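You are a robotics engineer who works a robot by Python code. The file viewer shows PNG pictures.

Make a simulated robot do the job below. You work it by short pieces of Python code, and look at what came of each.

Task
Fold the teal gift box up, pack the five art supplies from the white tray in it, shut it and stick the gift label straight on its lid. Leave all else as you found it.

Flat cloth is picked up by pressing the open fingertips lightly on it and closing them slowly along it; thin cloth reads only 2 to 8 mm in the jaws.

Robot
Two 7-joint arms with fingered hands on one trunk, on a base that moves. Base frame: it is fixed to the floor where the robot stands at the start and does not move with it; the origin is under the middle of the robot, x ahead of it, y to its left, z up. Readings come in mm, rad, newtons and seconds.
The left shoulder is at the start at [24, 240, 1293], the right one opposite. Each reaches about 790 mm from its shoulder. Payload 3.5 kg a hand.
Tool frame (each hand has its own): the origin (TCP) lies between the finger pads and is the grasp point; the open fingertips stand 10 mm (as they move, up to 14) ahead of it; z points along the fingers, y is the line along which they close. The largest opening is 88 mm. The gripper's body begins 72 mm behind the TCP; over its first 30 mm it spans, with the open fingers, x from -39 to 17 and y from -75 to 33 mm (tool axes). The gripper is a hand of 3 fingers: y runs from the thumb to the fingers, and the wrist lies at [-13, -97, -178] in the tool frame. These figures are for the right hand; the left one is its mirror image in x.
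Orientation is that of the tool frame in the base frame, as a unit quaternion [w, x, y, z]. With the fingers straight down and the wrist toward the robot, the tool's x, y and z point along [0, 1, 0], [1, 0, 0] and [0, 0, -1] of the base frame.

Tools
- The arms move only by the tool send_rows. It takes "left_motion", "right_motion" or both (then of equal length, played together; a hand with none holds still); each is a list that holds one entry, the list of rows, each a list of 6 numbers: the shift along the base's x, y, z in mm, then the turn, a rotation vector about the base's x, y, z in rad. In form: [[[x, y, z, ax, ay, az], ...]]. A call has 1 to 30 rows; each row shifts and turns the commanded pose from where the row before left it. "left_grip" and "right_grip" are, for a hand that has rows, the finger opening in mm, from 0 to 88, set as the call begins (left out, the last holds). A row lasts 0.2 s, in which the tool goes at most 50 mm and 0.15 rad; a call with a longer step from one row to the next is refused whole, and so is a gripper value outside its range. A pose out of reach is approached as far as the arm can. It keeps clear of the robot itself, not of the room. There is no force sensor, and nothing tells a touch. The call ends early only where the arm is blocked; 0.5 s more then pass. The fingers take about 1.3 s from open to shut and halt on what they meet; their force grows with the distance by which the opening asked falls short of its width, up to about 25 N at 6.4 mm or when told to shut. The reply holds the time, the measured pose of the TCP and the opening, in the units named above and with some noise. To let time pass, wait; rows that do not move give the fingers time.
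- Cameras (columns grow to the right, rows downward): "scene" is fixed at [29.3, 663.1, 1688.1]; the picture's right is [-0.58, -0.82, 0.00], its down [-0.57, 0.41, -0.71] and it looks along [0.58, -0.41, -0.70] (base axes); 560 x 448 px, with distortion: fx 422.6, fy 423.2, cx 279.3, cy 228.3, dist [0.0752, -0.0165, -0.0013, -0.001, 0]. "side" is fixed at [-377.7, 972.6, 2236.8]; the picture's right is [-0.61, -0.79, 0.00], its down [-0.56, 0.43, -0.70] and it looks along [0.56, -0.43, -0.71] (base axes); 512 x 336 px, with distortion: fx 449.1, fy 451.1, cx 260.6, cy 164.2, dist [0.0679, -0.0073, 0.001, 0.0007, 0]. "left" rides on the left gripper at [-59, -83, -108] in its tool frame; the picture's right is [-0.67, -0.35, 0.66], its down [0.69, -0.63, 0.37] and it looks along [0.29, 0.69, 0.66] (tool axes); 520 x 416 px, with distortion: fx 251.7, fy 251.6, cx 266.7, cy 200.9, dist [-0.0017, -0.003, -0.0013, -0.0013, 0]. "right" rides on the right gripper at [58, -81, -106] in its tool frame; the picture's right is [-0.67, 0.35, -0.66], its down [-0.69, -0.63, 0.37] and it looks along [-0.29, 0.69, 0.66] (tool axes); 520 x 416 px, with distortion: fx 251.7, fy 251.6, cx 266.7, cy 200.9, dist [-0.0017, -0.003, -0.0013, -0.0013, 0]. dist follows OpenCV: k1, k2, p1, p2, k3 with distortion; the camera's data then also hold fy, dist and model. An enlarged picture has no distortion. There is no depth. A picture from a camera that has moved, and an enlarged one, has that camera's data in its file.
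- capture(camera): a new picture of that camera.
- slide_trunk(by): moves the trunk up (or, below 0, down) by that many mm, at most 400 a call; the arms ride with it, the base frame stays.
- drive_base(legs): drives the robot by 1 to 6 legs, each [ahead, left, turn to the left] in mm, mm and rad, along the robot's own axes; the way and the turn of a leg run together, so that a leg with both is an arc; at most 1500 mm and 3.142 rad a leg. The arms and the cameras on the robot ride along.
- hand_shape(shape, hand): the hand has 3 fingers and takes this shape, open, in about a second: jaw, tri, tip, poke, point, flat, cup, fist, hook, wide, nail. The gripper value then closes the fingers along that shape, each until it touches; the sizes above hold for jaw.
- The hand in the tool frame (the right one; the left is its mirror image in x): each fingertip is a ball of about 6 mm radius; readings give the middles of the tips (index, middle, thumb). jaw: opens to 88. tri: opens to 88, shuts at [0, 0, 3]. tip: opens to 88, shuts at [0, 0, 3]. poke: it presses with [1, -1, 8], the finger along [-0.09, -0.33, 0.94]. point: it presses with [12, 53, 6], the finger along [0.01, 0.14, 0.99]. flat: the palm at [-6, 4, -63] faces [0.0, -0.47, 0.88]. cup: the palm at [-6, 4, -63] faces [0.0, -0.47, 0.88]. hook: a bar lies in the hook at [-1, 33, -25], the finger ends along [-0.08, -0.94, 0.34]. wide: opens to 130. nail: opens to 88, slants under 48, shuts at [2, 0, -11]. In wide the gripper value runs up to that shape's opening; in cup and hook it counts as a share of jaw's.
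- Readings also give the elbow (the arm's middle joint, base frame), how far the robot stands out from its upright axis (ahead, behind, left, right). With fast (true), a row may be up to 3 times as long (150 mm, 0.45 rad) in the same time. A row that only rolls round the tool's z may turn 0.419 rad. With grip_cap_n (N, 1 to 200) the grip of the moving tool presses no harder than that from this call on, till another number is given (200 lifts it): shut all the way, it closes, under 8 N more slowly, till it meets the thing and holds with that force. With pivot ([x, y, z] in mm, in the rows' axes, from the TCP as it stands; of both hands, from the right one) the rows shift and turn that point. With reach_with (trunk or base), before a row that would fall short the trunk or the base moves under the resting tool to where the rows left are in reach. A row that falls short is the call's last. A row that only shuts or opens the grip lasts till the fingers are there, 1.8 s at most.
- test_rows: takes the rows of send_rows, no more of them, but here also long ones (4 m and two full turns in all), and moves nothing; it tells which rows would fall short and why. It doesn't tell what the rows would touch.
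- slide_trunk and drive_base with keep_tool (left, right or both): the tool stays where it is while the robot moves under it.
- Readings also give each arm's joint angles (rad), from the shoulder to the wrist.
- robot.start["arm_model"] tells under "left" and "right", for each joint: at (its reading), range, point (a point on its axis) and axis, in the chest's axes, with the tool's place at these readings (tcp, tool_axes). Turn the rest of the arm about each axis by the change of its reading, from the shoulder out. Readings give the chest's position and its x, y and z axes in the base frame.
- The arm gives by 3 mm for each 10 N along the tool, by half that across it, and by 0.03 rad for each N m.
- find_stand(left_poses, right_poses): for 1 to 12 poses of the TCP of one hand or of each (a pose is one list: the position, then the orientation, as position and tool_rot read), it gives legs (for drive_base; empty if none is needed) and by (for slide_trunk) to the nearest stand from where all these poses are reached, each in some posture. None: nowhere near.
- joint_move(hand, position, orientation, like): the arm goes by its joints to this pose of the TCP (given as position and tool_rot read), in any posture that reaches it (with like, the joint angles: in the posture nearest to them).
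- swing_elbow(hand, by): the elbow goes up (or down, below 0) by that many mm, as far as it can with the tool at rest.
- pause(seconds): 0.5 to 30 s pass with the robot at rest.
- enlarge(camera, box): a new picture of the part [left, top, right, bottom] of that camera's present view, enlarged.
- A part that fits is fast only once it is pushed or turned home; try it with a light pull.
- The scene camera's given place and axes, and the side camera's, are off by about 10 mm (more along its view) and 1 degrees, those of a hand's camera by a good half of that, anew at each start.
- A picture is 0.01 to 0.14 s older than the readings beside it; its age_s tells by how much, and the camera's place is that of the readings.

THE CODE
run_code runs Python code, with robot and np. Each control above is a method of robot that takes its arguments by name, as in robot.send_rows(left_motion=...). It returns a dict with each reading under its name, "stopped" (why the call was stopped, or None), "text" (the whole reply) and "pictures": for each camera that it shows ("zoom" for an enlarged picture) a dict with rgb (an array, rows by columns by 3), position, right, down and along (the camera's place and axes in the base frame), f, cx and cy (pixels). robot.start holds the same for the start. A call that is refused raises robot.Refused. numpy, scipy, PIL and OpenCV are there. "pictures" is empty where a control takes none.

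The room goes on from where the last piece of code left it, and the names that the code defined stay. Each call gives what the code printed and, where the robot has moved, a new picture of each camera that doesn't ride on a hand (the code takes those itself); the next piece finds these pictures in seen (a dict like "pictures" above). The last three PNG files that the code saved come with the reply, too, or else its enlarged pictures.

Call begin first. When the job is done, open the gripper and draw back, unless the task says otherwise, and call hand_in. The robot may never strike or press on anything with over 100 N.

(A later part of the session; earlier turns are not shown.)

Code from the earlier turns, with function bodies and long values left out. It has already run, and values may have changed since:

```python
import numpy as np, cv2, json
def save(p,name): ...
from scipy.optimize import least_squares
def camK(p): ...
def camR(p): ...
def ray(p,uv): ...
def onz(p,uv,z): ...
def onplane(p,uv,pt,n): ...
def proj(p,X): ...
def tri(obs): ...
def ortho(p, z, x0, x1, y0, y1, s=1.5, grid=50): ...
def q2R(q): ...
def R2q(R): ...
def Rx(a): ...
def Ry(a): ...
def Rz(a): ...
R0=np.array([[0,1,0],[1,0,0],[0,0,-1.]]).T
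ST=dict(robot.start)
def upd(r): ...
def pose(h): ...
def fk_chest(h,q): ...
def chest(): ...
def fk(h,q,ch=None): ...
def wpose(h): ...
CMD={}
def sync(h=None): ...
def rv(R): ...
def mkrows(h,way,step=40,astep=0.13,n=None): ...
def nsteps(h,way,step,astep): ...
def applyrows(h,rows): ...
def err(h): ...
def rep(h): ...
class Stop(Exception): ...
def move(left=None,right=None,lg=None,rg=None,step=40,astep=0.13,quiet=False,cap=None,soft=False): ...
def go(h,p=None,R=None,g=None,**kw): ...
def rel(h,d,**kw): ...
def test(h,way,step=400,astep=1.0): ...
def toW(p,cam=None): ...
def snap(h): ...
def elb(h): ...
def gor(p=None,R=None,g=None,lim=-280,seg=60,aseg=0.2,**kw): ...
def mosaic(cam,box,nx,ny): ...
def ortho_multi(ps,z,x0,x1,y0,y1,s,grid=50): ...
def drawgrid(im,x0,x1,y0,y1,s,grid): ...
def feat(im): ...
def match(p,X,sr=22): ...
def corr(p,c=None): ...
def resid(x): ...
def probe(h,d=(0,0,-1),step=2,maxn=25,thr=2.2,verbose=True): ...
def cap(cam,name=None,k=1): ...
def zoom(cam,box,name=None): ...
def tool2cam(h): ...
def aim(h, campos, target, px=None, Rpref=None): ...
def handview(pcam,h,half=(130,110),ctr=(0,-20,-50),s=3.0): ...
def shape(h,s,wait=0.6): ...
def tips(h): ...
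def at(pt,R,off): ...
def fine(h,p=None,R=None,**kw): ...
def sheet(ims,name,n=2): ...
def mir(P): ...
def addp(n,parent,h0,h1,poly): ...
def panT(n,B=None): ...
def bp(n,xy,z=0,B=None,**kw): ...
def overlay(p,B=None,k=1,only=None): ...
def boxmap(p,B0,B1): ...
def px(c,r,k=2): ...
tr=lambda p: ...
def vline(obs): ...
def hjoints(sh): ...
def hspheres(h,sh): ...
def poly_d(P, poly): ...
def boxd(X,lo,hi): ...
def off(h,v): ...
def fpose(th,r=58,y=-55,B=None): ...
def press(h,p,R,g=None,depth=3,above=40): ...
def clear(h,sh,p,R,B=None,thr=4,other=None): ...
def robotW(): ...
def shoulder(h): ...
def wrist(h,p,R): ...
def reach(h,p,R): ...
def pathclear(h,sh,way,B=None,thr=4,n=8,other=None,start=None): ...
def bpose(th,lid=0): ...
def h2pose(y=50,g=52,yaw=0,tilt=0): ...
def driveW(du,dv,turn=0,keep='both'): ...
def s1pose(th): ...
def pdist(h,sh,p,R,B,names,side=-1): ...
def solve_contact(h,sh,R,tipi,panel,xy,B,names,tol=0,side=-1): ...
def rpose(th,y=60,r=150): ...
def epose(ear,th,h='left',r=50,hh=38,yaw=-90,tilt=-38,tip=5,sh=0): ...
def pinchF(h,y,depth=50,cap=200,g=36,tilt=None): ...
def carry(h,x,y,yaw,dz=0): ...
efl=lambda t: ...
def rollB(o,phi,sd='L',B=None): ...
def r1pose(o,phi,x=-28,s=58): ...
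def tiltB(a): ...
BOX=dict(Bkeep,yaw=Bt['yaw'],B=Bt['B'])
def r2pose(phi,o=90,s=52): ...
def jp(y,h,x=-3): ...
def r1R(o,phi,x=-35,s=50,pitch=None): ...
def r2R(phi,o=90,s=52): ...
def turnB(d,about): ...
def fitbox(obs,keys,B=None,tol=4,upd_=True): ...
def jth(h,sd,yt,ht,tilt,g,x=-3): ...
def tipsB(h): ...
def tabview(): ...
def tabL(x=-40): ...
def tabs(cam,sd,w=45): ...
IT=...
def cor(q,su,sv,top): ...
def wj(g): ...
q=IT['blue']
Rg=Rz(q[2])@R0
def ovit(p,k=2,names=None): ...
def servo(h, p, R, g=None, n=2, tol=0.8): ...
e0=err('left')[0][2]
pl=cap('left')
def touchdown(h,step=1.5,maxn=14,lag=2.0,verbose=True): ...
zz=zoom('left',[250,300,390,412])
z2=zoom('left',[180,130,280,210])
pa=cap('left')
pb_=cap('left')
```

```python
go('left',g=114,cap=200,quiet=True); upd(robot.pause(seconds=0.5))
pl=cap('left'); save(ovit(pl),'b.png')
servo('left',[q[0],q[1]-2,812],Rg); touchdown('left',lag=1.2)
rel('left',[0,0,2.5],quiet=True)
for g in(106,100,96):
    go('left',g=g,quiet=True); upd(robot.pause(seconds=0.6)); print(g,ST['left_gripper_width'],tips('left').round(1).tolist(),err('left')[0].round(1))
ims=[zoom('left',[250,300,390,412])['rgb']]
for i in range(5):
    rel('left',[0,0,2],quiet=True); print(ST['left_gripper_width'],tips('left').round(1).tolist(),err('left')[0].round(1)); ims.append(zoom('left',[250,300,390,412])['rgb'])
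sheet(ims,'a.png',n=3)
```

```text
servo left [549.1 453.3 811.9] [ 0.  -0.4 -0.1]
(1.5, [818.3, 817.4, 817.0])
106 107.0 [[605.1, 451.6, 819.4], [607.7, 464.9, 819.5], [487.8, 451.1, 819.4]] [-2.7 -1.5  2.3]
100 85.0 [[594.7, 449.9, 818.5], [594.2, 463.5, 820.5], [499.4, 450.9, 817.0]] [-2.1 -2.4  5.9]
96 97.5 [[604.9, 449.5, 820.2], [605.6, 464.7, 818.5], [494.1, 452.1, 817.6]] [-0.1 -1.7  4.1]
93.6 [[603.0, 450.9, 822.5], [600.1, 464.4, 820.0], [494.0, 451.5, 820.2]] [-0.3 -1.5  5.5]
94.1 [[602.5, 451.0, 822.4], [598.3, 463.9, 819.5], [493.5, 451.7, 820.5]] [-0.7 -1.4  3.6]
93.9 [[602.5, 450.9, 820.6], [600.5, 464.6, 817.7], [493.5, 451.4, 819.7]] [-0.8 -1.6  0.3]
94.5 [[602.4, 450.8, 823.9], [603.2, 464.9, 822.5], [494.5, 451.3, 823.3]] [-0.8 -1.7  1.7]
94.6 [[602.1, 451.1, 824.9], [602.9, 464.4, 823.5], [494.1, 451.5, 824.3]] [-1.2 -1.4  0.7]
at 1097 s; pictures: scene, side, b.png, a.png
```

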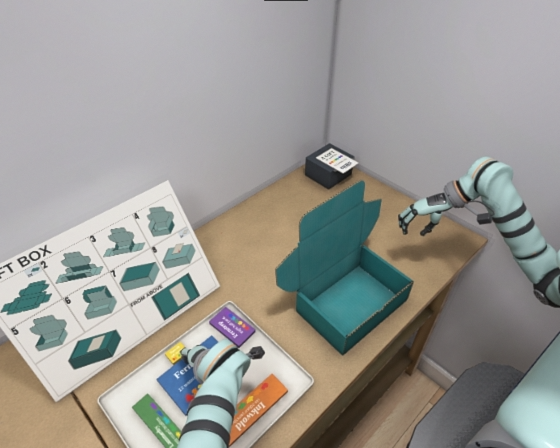

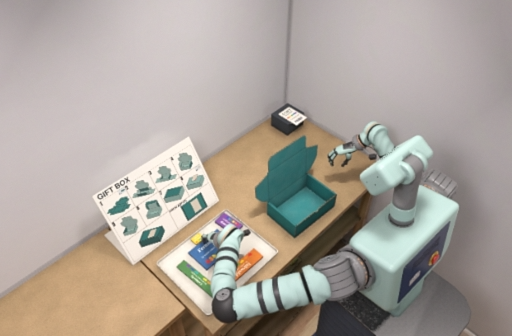

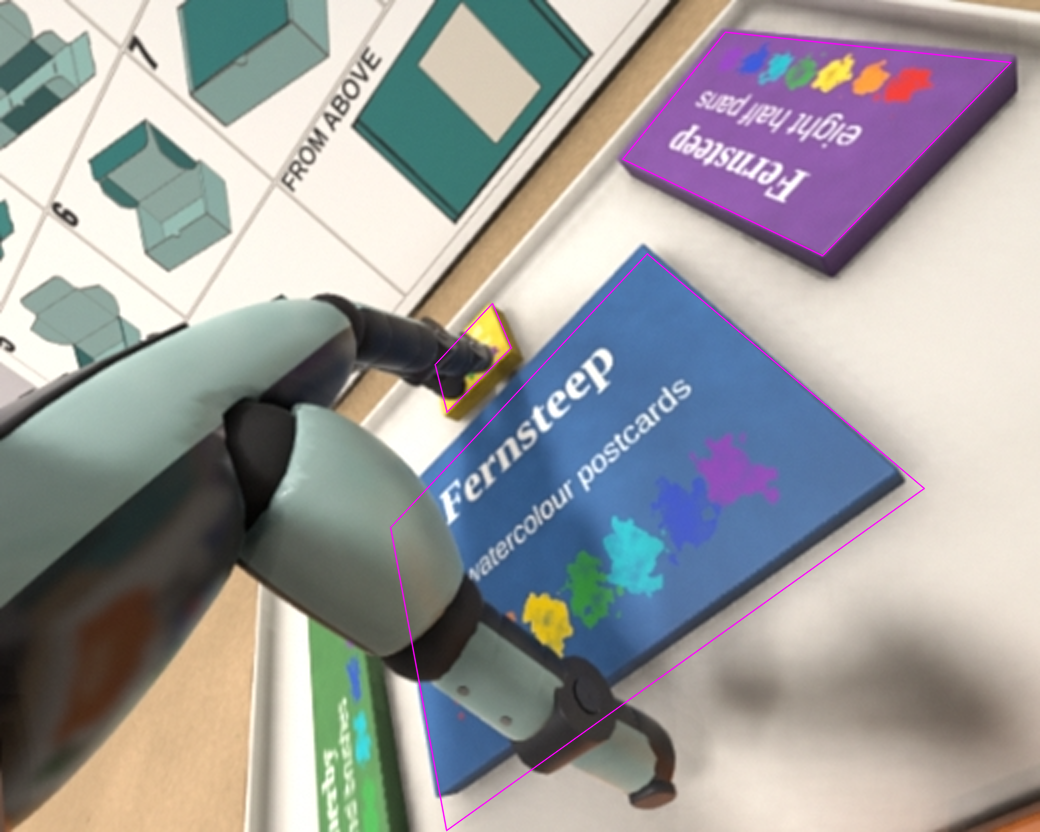

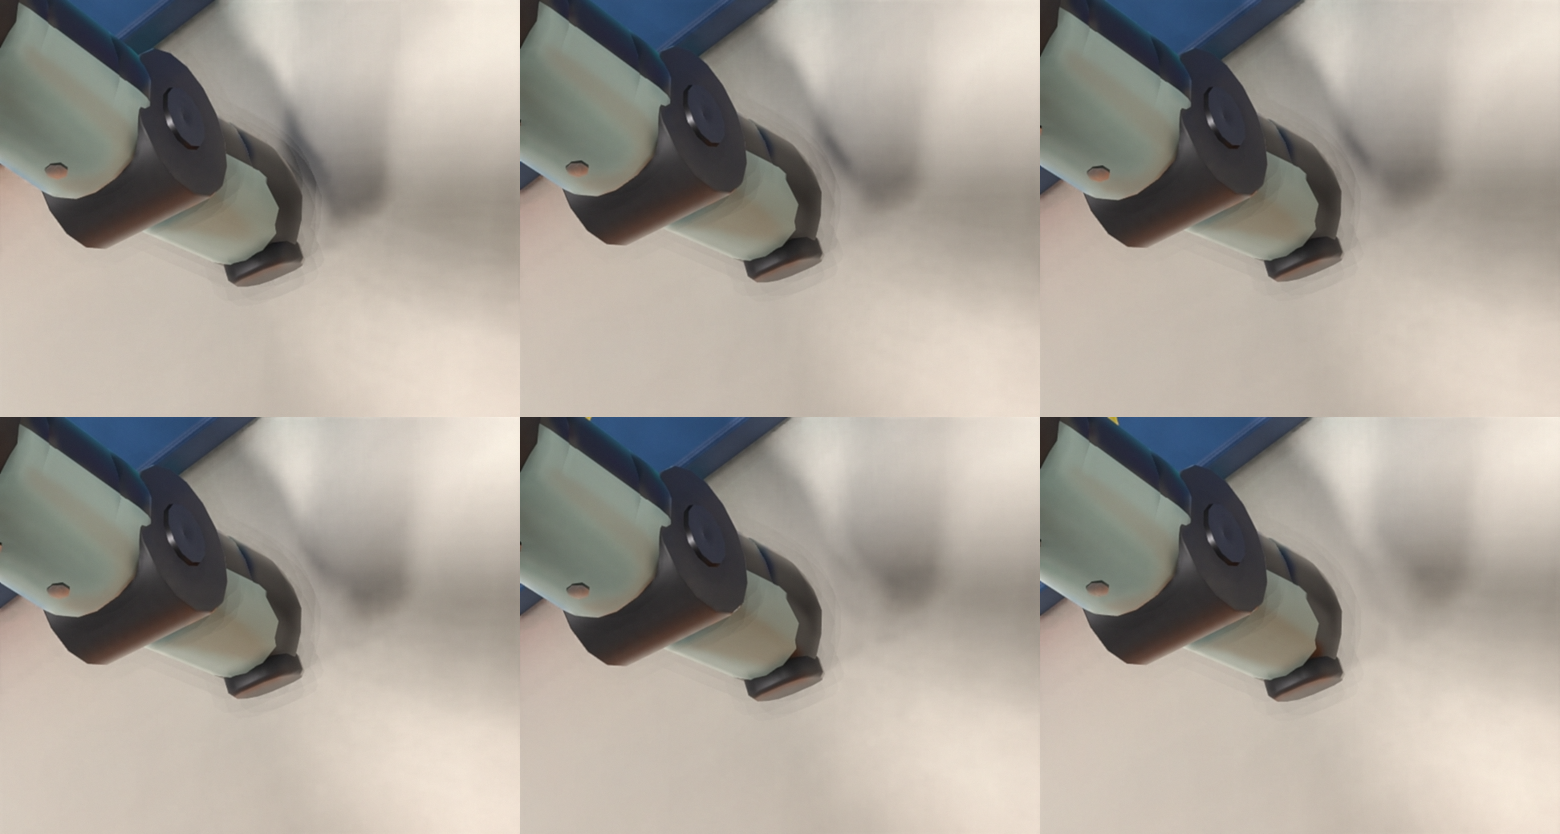

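```python
rel('left',[0,0,45],quiet=True); shape('left','jaw'); go('left',g=14,quiet=True)
servo('left',[560,455,832],Rg); pa=cap('left')
touchdown('left',step=2,lag=2.5)
rel('left',[-22,0,0],step=3); print(tips('left').round(1).tolist())
rel('left',[0,0,40],quiet=True); upd(robot.pause(seconds=0.5)); pl=cap('left')
sheet([ovit(pa,1.8),ovit(pl,1.8)],'a.png')
```

```text
servo left [559.9 455.6 831.6] [-0.1  0.6 -0.4]
(-0.3, [825.2, 826.4, 826.8])
(-1.4, [822.1, 823.4, 823.6])
(0.2, [821.7, 823.0, 823.2])
(0.0, [819.5, 820.8, 821.1])
(2.6, [820.1, 821.4, 821.7])
left: p=[539.59 458.03 824.  ] err=[-1.12  0.32  1.6 ] rot=[ 0.15 -0.17  0.03] w=13.7 elbow=[ 243.68  659.6  1078.6 ] q=[0.852, 1.166, -1.023, 1.822, 0.956, -1.171, 1.487]
[[552.4, 453.0, 821.0], [552.5, 467.9, 821.2], [526.8, 457.8, 821.0]]
at 1111 s; pictures: scene, side, a.png
```

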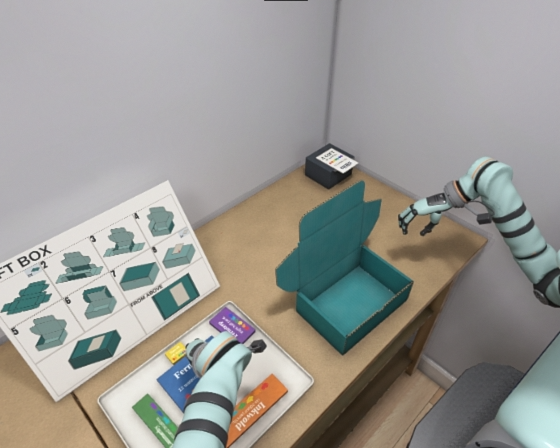

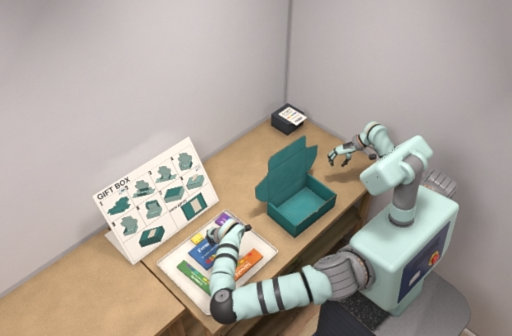

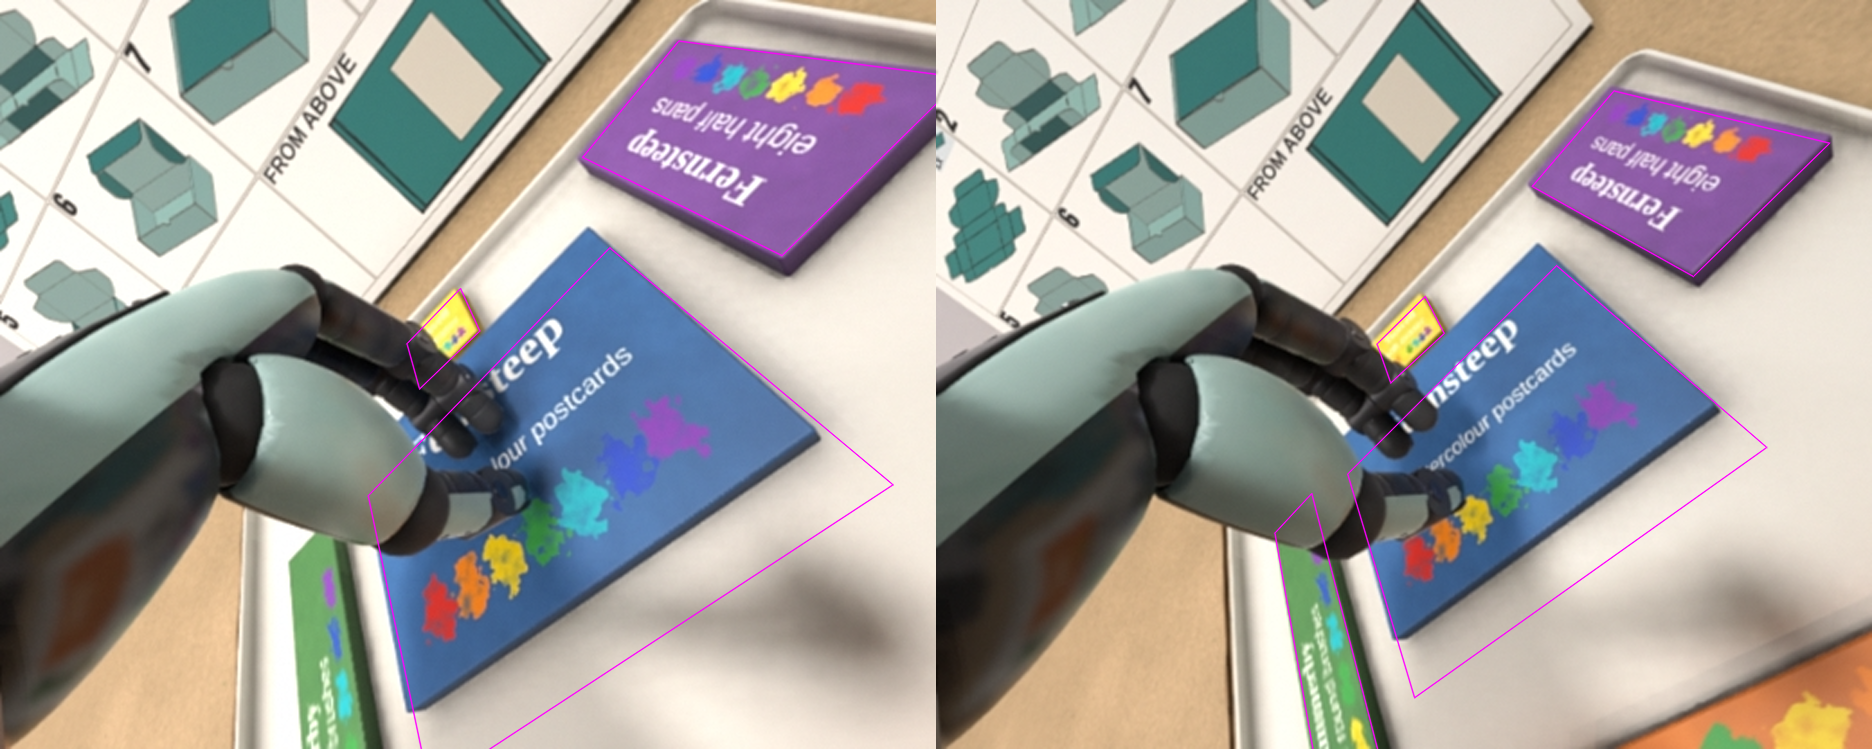

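```python
def refit_item(n,obs,keys=(0,1,2)):
    q0=np.array(IT[n],float)
    def f(x):
        q=q0.copy(); q[list(keys)]=x; return np.concatenate([proj(p,cor(q,su,sv,t))-np.array(uv) for p,su,sv,t,uv in obs])
    s=least_squares(f,q0[list(keys)]); q0[list(keys)]=s.x; IT[n]=q0; print(n,q0.round(1),'res',s.fun.round(1))
refit_item('blue',[(pl,1,-1,1,px(1539-936,244,1.8)),(pl,-1,-1,1,px(1716-936,404,1.8)),(pl,-1,1,1,px(1395-936,637,1.8))])
q=IT['blue']
servo('left',[q[0],q[1],828],Rg); rel('left',[0,0,-11],step=3); print(tips('left').round(1).tolist())
rel('left',[-35,-4,0],step=4); print(tips('left').round(1).tolist())
rel('left',[0,0,45],quiet=True); upd(robot.pause(seconds=0.5)); pl=cap('left'); save(ovit(pl,2),'a.png')
```

```text
blue [568.2 455.3   0.6 103.3 146.  812.6 806. ] res [ 0.1 -0.6 -0.4  0.2  0.3  0.2]
servo left [569.4 456.6 828.1] [1.2 1.4 0.1]
left: p=[567.63 455.41 822.2 ] err=[-2.64 -2.09  5.1 ] rot=[ 0.07 -0.25  0.03] w=15.6 elbow=[ 258.77  646.17 1077.5 ] q=[0.911, 1.11, -1.038, 1.689, 0.993, -1.127, 1.4]
[[580.4, 450.4, 819.2], [580.6, 465.3, 819.4], [554.9, 454.7, 819.9]]
left: p=[534.89 451.99 822.8 ] err=[-0.38 -1.51  5.7 ] rot=[ 0.23 -0.26  0.12] w=14.6 elbow=[ 241.77  660.92 1074.8 ] q=[0.846, 1.169, -1.023, 1.85, 0.946, -1.189, 1.515]
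[[547.8, 447.5, 820.2], [547.8, 461.9, 820.0], [524.2, 451.9, 820.6]]
at 1119 s; pictures: scene, side, a.png
```

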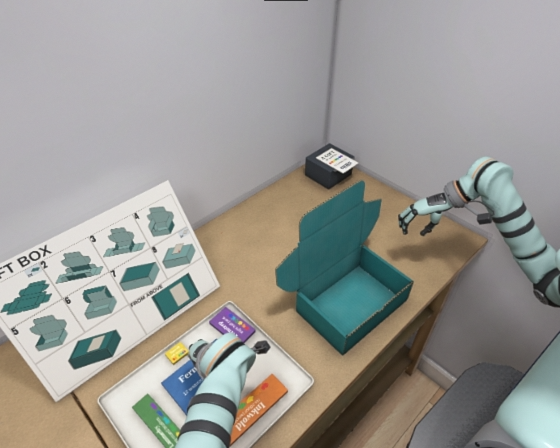

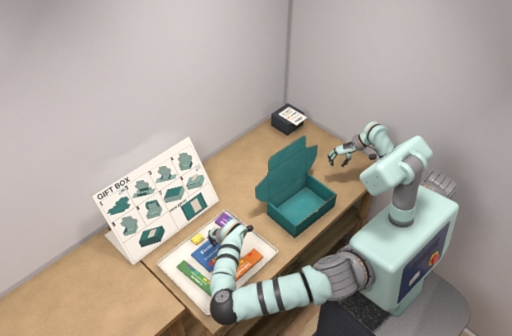

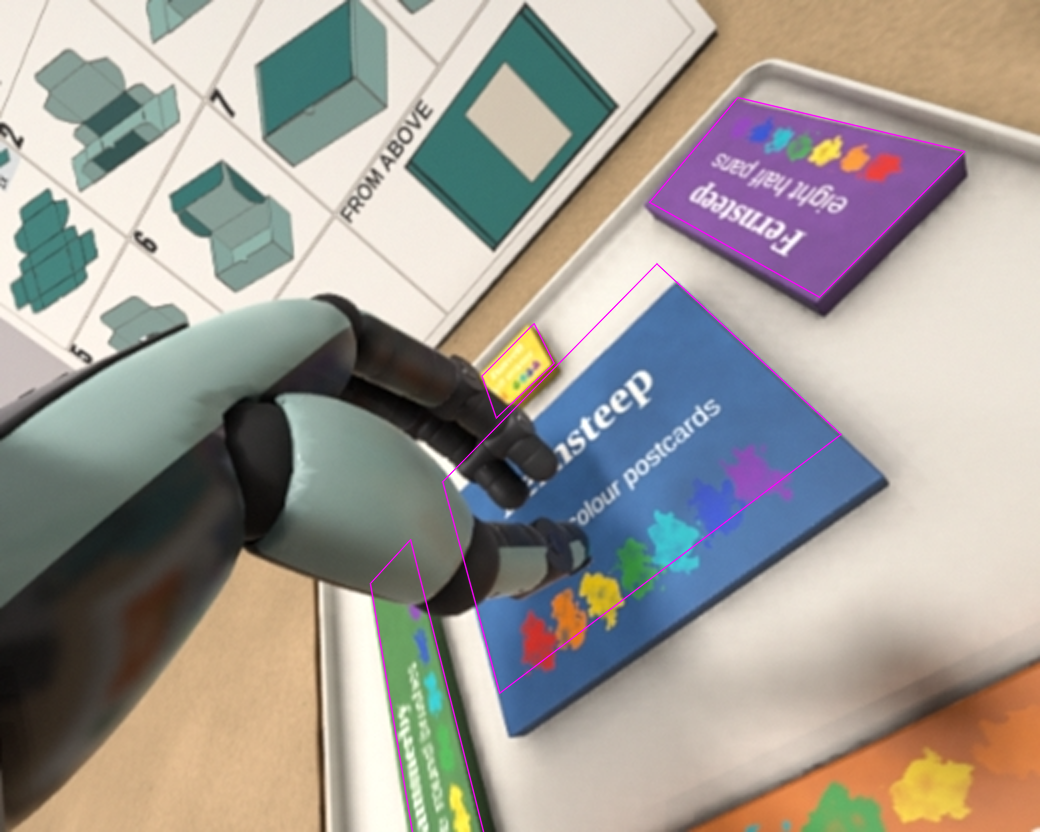

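```python
refit_item('blue',[(pl,1,-1,1,px(678,283)),(pl,-1,-1,1,px(885,477)),(pl,-1,1,1,px(510,735))])
q=IT['blue']; Rg=Rz(q[2])@R0
shape('left','wide'); go('left',g=118,quiet=True)
servo('left',[q[0]-1,q[1]-2,822],Rg); 
rel('left',[0,0,-15],step=3); upd(robot.pause(seconds=0.5)); print(tips('left').round(1).tolist(),err('left')[0])
go('left',g=108,cap=6,quiet=True); upd(robot.pause(seconds=0.8)); print(ST['left_gripper_width'],tips('left').round(1).tolist(),err('left')[0].round(1))
pl=cap('left'); save(ovit(pl,2),'a.png')
```

```text
blue [553.2 455.   -0.  103.3 146.  812.6 806. ] res [-0.3 -1.3 -0.1  0.3 -0.1  0.4]
servo left [552.4 453.3 821.5] [ 0.2  0.2 -0.5]
left: p=[552.41 454.58 809.  ] err=[-2.03  0.22  0.4 ] rot=[-0.42 -0.21 -0.2 ] w=118.1 elbow=[ 249.28  654.66 1072.8 ] q=[0.859, 1.127, -1.04, 1.74, 0.941, -1.084, 1.393]
[[616.7, 449.9, 816.2], [617.8, 463.5, 814.9], [488.0, 453.8, 816.5]] [-2.13  0.23  0.4 ]
106.9 [[609.4, 449.4, 811.9], [610.2, 463.2, 810.6], [492.1, 453.7, 814.5]] [-1.9  0.2  0.6]
at 1129 s; pictures: scene, side, a.png
```

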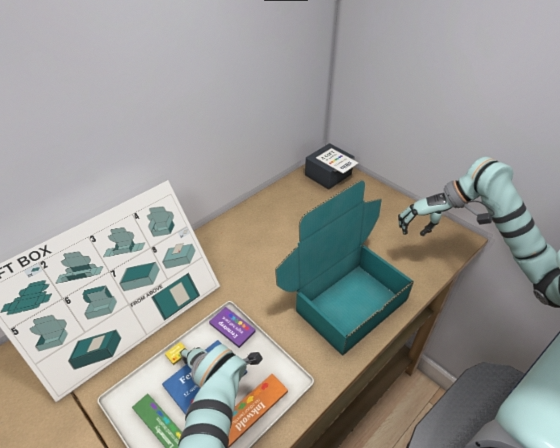

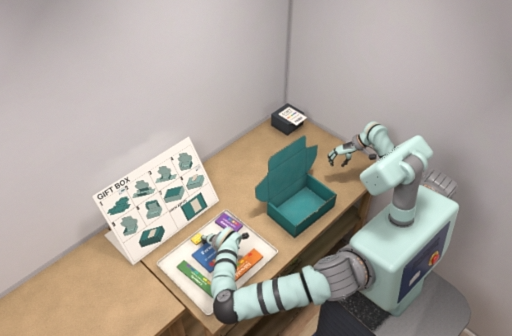

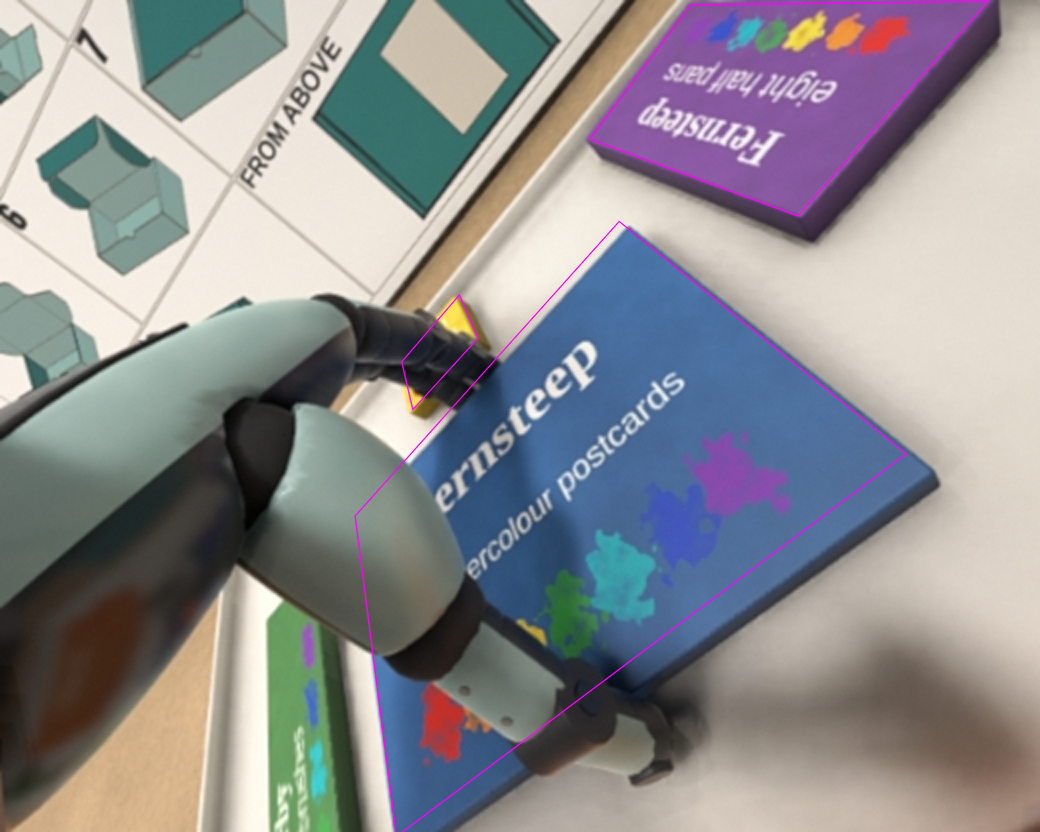

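```python
go('left',g=115,quiet=True); upd(robot.pause(seconds=0.6))
Rg2=Rg@np.eye(3); Rg2=Rz(q[2])@Ry(-0.8)@R0
go('left',CMD['left'][0]+[-2,0,-4.5],Rg2,step=2,quiet=True); upd(robot.pause(seconds=0.6)); print(ST['left_gripper_width'],tips('left').round(1).tolist(),err('left')[0].round(1))
go('left',g=0,cap=6,quiet=True); upd(robot.pause(seconds=1.5)); print(ST['left_gripper_width'],tips('left').round(1).tolist(),err('left')[0].round(1))
ims=[zoom('left',[250,290,390,402])['rgb']]
for i in range(5):
    rel('left',[0,0,2.5],quiet=True); print(ST['left_gripper_width'],tips('left').round(1).tolist(),err('left')[0].round(1)); ims.append(zoom('left',[250,290,390,402])['rgb'])
    if ST['left_gripper_width']<92: go('left',g=88,quiet=True); break
sheet(ims,'a.png',n=3)
```

```text
114.6 [[613.9, 450.0, 811.7], [615.0, 462.6, 809.5], [489.2, 458.3, 810.2]] [-0.6  0.4  0.1]
104.5 [[607.7, 449.8, 812.1], [610.1, 462.4, 810.3], [493.1, 454.6, 809.9]] [-0.4 -0.   3.7]
100.0 [[607.6, 448.9, 812.7], [608.0, 463.3, 810.0], [492.1, 454.3, 809.6]] [-2.1 -0.2  2.2]
98.8 [[607.5, 449.0, 812.9], [607.9, 463.3, 810.4], [493.2, 453.4, 812.0]] [-0.7 -0.2  1.7]
99.9 [[606.6, 448.8, 812.4], [605.4, 462.4, 809.2], [491.7, 456.0, 812.2]] [-0.9 -0.4 -1.4]
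100.2 [[605.7, 447.8, 815.3], [604.5, 461.4, 812.1], [491.3, 453.1, 814.2]] [-1.8 -1.6 -1.1]
100.2 [[605.7, 447.7, 817.7], [604.5, 461.3, 814.5], [491.9, 451.4, 817.3]] [-1.9 -1.7 -1. ]
at 1138 s; pictures: scene, side, a.png
```

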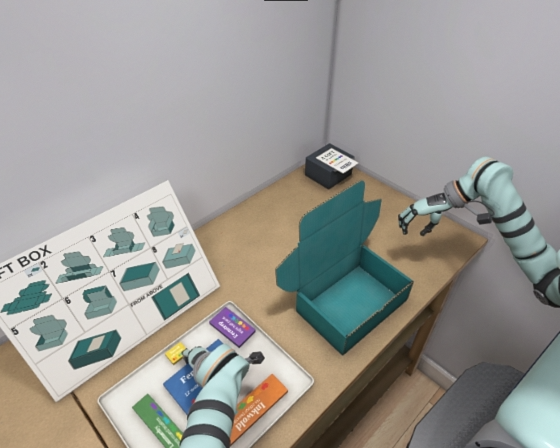

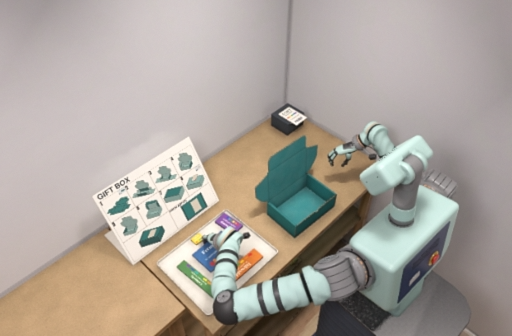

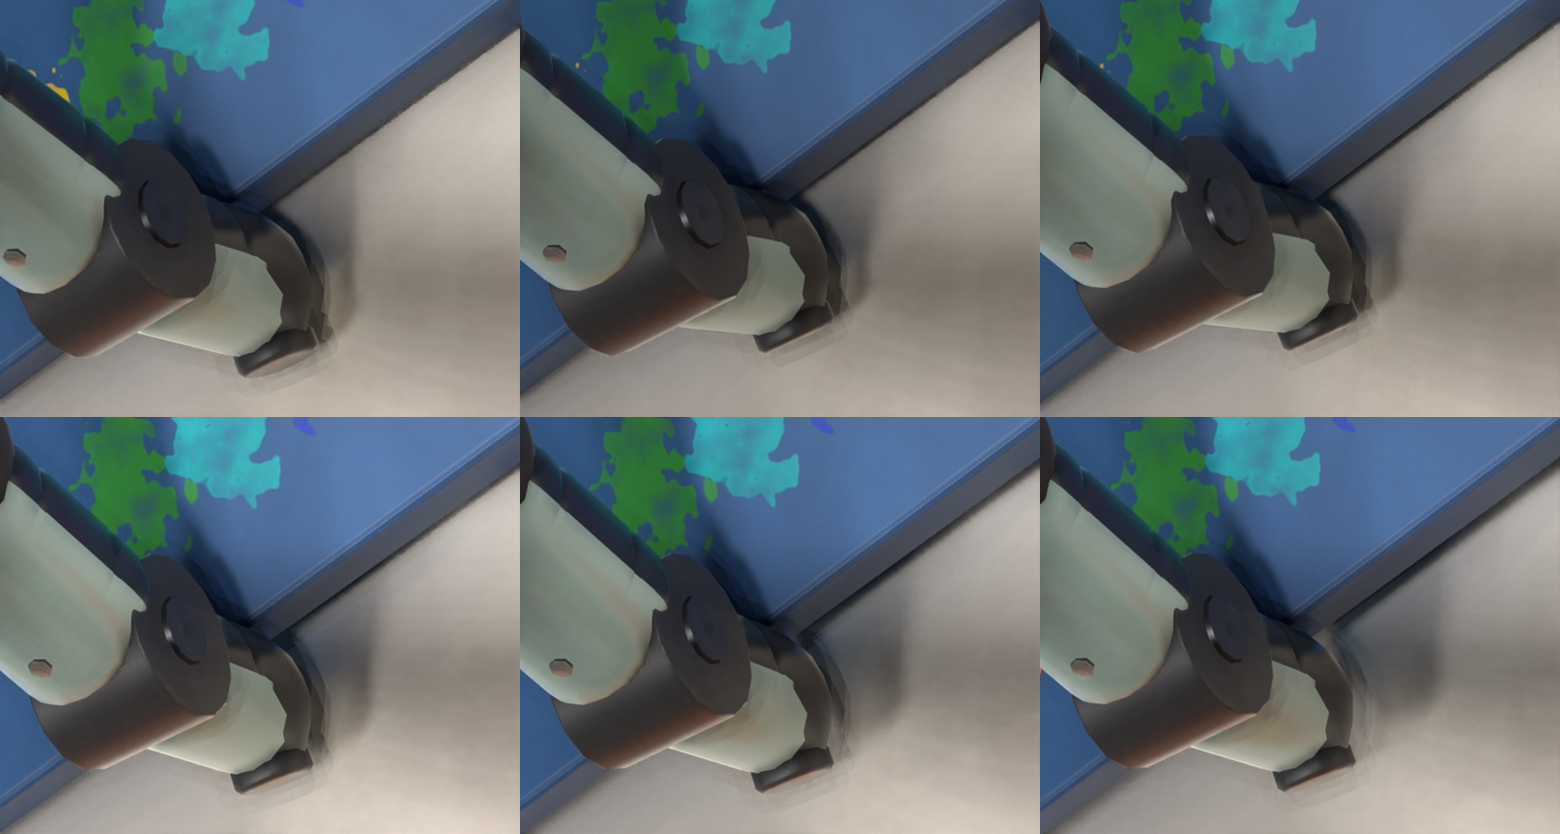

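```python
ims=[]
rel('left',[0,0,8],step=2.5,quiet=True)
for i in range(4):
    print(ST['t'],ST['left_gripper_width'],ST['left_fingertips']); ims.append(cv2.resize(cap('left')['rgb'],None,fx=1.5,fy=1.5))
    if ST['left_gripper_width']<92: break
    if i<3: upd(robot.pause(seconds=4))
sheet(ims,'a.png')
```

```text
1138.6 100.1 [[-4.7, 55.2, -1.1], [8.9, 53.8, 2.1], [0.7, -60.1, -2.3]]
1142.6 99.3 [[-4.7, 55.2, -1.1], [10.1, 53.6, 2.4], [-0.7, -59.3, -3.3]]
1146.6 99.4 [[-4.7, 55.2, -1.1], [8.6, 54.6, 1.7], [-0.2, -58.5, -3.0]]
1150.6 99.5 [[-4.7, 55.2, -1.1], [10.7, 53.8, 2.4], [-1.1, -58.7, -3.6]]
at 1151 s; pictures: scene, side, a.png
```

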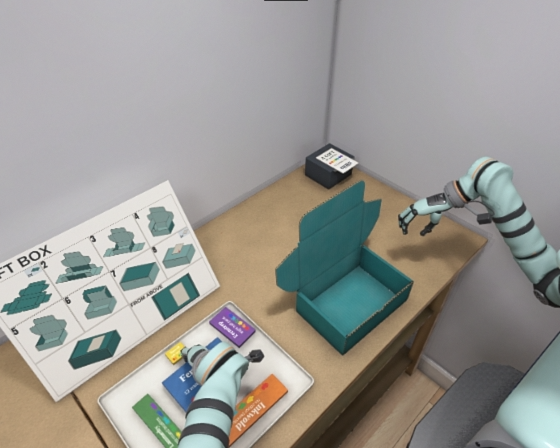

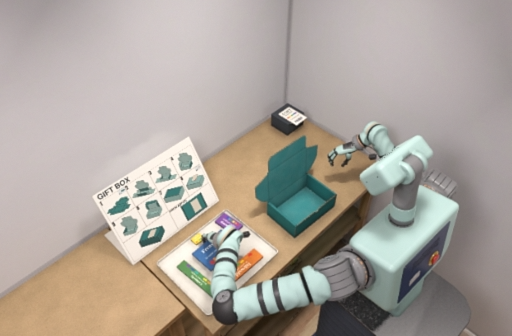

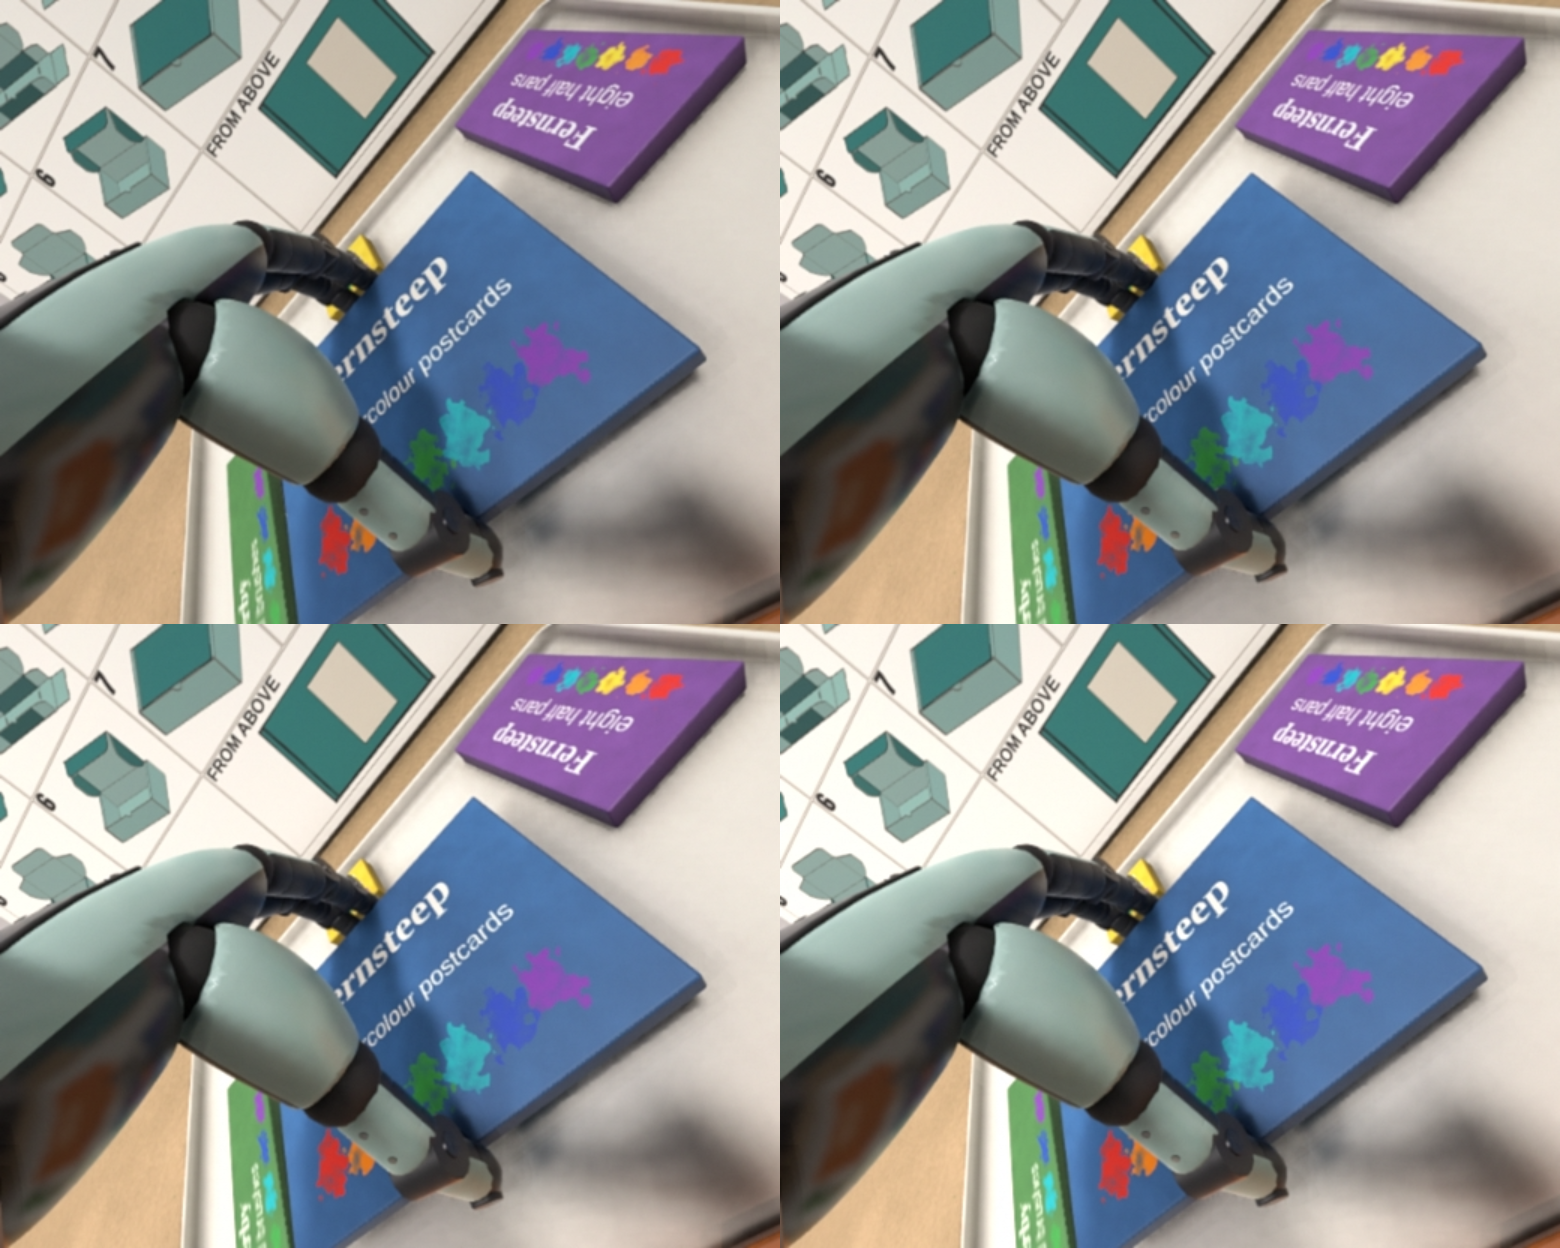

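```python
rel('left',[0,0,15],step=2.5,quiet=True); upd(robot.pause(seconds=0.5)); print(ST['left_gripper_width'],ST['left_fingertips'],tips('left').round(1).tolist())
pl=cap('left','a.png',2); zs=zoom('scene',[140,320,290,440]); zd=zoom('side',[180,215,270,295]); sheet([cv2.resize(zs['rgb'],None,fx=1.6,fy=1.6),cv2.resize(zd['rgb'],None,fx=1.6,fy=1.6)],'b.png')
```

```text
99.4 [[-4.7, 55.2, -1.1], [8.8, 55.3, 2.0], [0.0, -59.0, -2.5]] [[605.6, 450.1, 842.2], [605.8, 463.6, 839.1], [491.4, 455.2, 841.3]]
at 1153 s; pictures: scene, side, a.png, b.png
```

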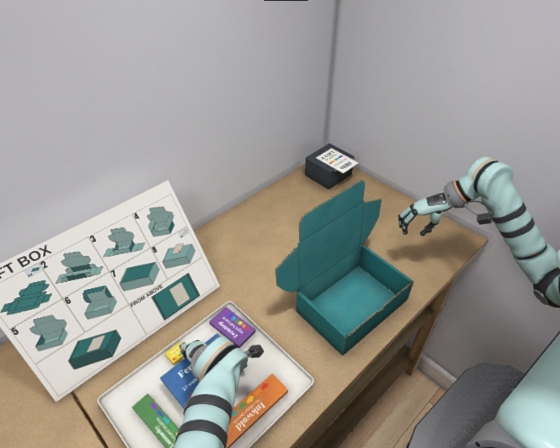

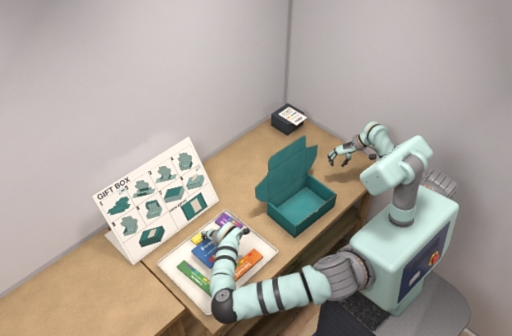

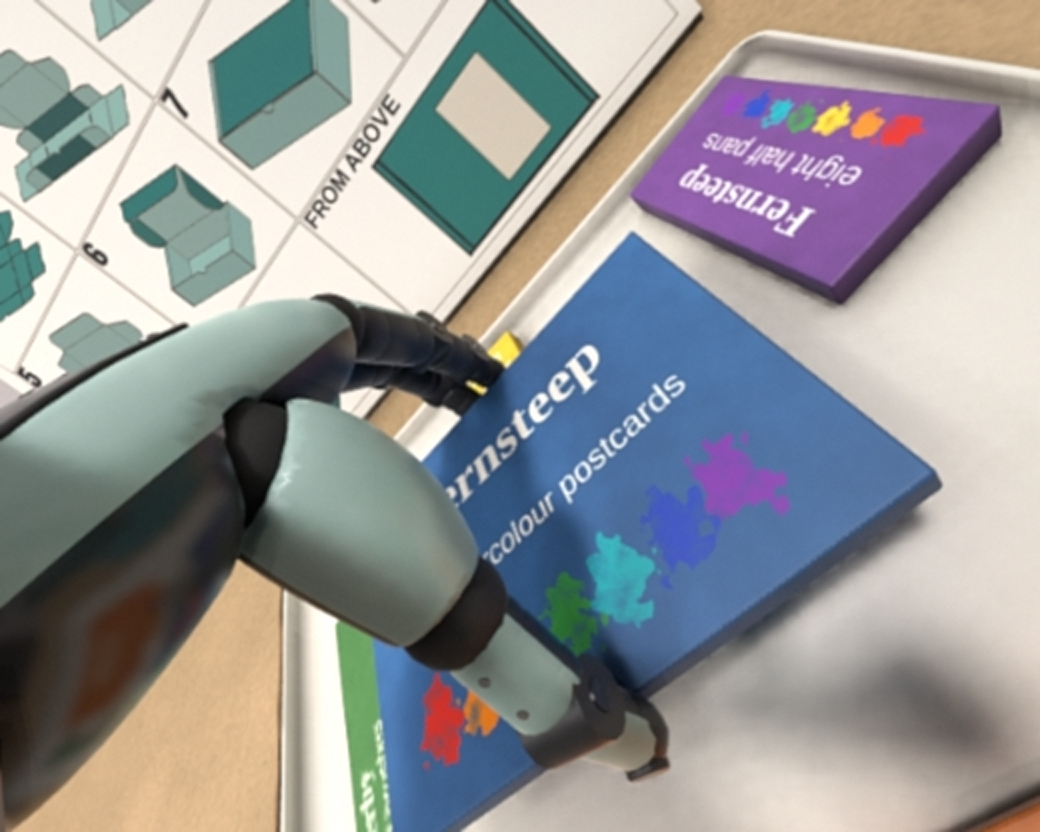

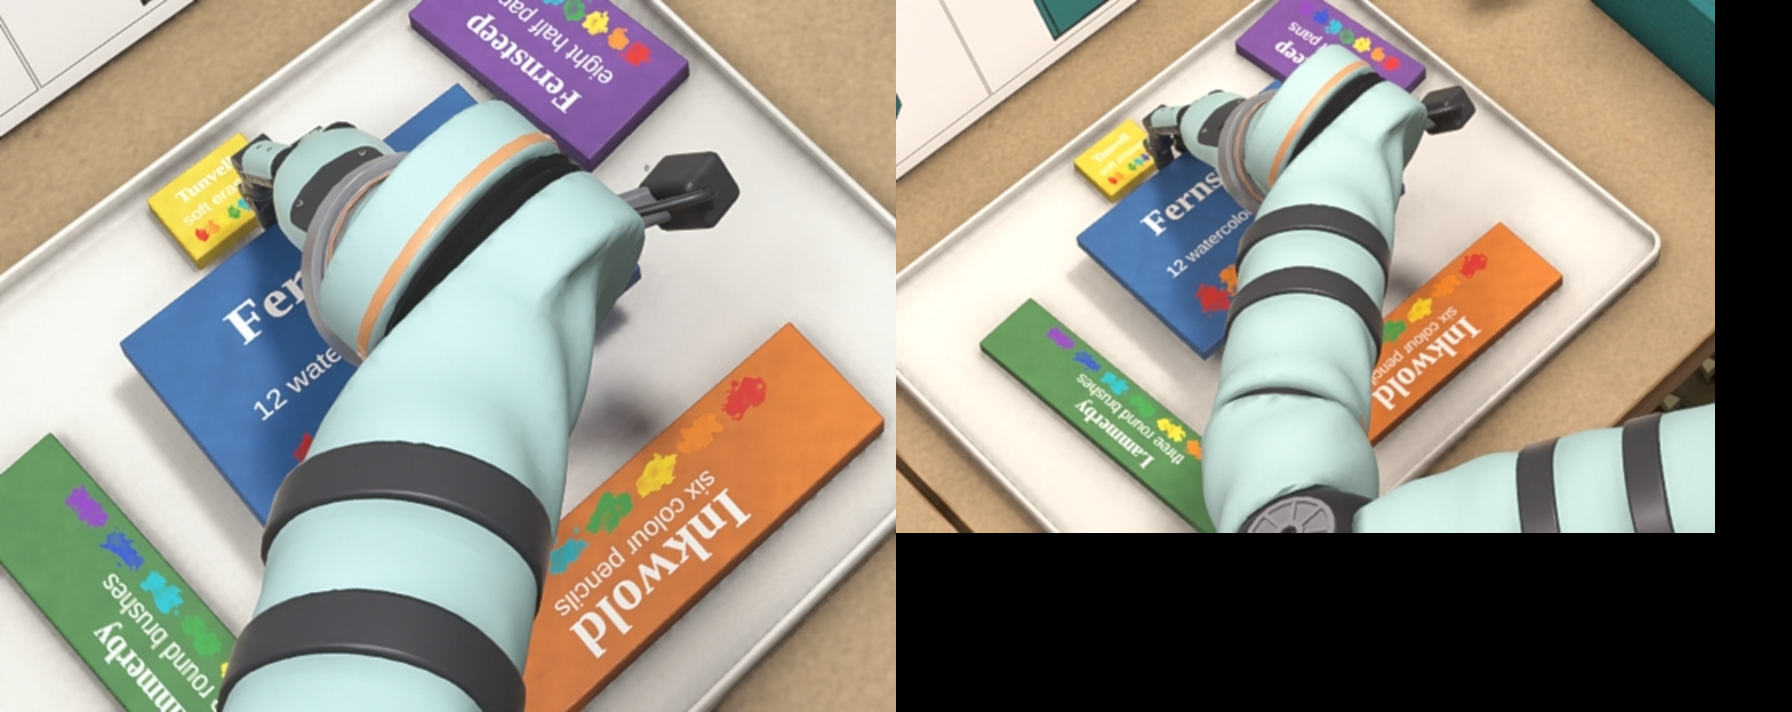

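```python
IT['blue'][5]=843
refit_item('blue',[(pl,1,-1,1,px(632,232)),(pl,-1,-1,1,px(935,470)),(zs,1,1,1,px(122,343,1.6)),(zs,1,-1,1,px(459,84,1.6))],keys=(0,1,2,5))
pT,RT=wpose('left'); q=IT['blue']; OFFS=RT.T@(np.array([q[0],q[1],q[5]])-pT); print(OFFS, np.degrees(rv(RT@R0.T)))
z=zoom('scene',[270,170,460,360]); save(overlay(z,k=2),'c.png')
rel('left',[0,0,75],step=8,quiet=True)
go('left',[445,360,915],step=12); print(ST['left_gripper_width'])
```

```text
blue [548.4 453.8   0.3 103.3 146.  840.4 806. ] res [-0.3  0.4 -0.4  0.6  2.  -0.3 -0.9 -0.8]
[-1.25 -2.01 -0.47] [ 0.07 -1.14 -0.24]
left: p=[442.63 358.47 913.  ] err=[-2.37 -1.53 -2.  ] rot=[-0.15 -0.08 -0.2 ] w=99.8 elbow=[ 265.26  652.64 1107.7 ] q=[1.031, 1.176, -1.061, 2.335, 1.187, -1.73, 1.995]
99.8
at 1158 s; pictures: scene, side, c.png
```

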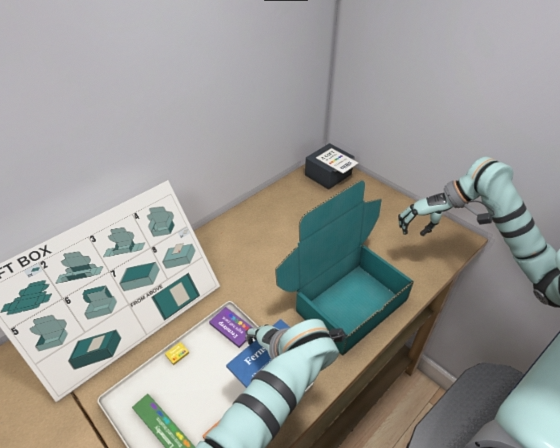

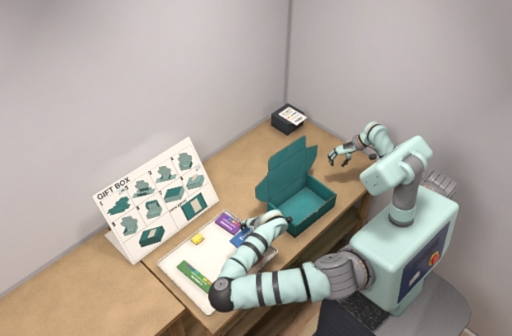

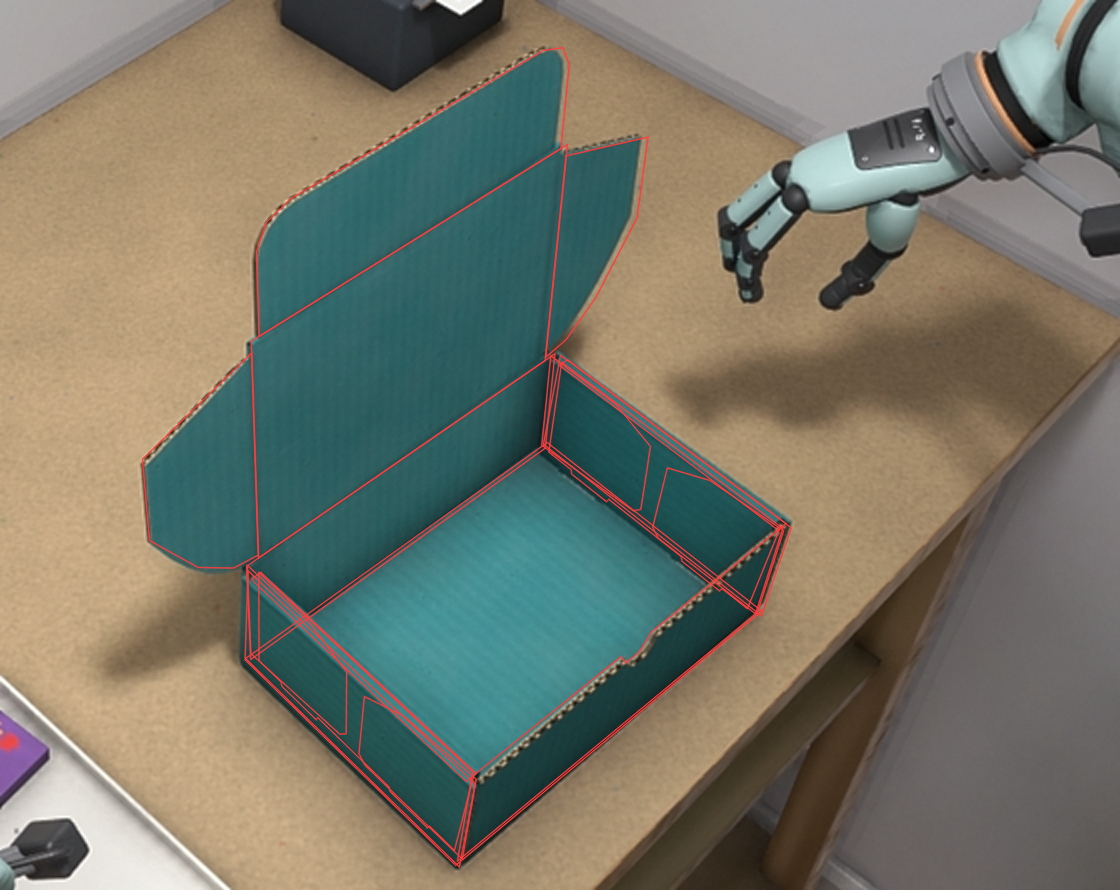

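```python
BOX.update(x=450,y=81.8,yaw=-4.0)
Rb=Rz(BOX['yaw']-0.5)@Ry(-0.8)@R0; pc=bp('base',(1,0)); pc=pc-Rb@np.array([OFFS[0],OFFS[1],0])
way=[(np.array([445,230,915.]),Rb),(np.array([pc[0],pc[1],915]),Rb)]
print(pathclear('left','w104',way,thr=10),test('left',way+[(np.array([pc[0],pc[1],808]),Rb)])[:60])
move(left=way,step=12); servo('left',[pc[0],pc[1],900],Rb); print(ST['left_gripper_width'])
pl=cap('left'); pr=cap('right'); sheet([overlay(pl,k=1.8),overlay(pr,k=1.8)],'a.png')
```

```text
{} every row is in reach
left fingertips at the last pose, as n
left: p=[450.71  82.21 914.5 ] err=[-2.39 -0.61 -0.5 ] rot=[-0.05 -0.17 -0.04] w=100.0 elbow=[ 359.04  390.04 1079.2 ] q=[1.386, 0.284, -1.218, 1.716, 1.293, -2.059, 2.258]
servo left [453.3  82.5 899.8] [ 0.2 -0.3 -0.2]
99.3
at 1167 s; pictures: scene, side, a.png
```

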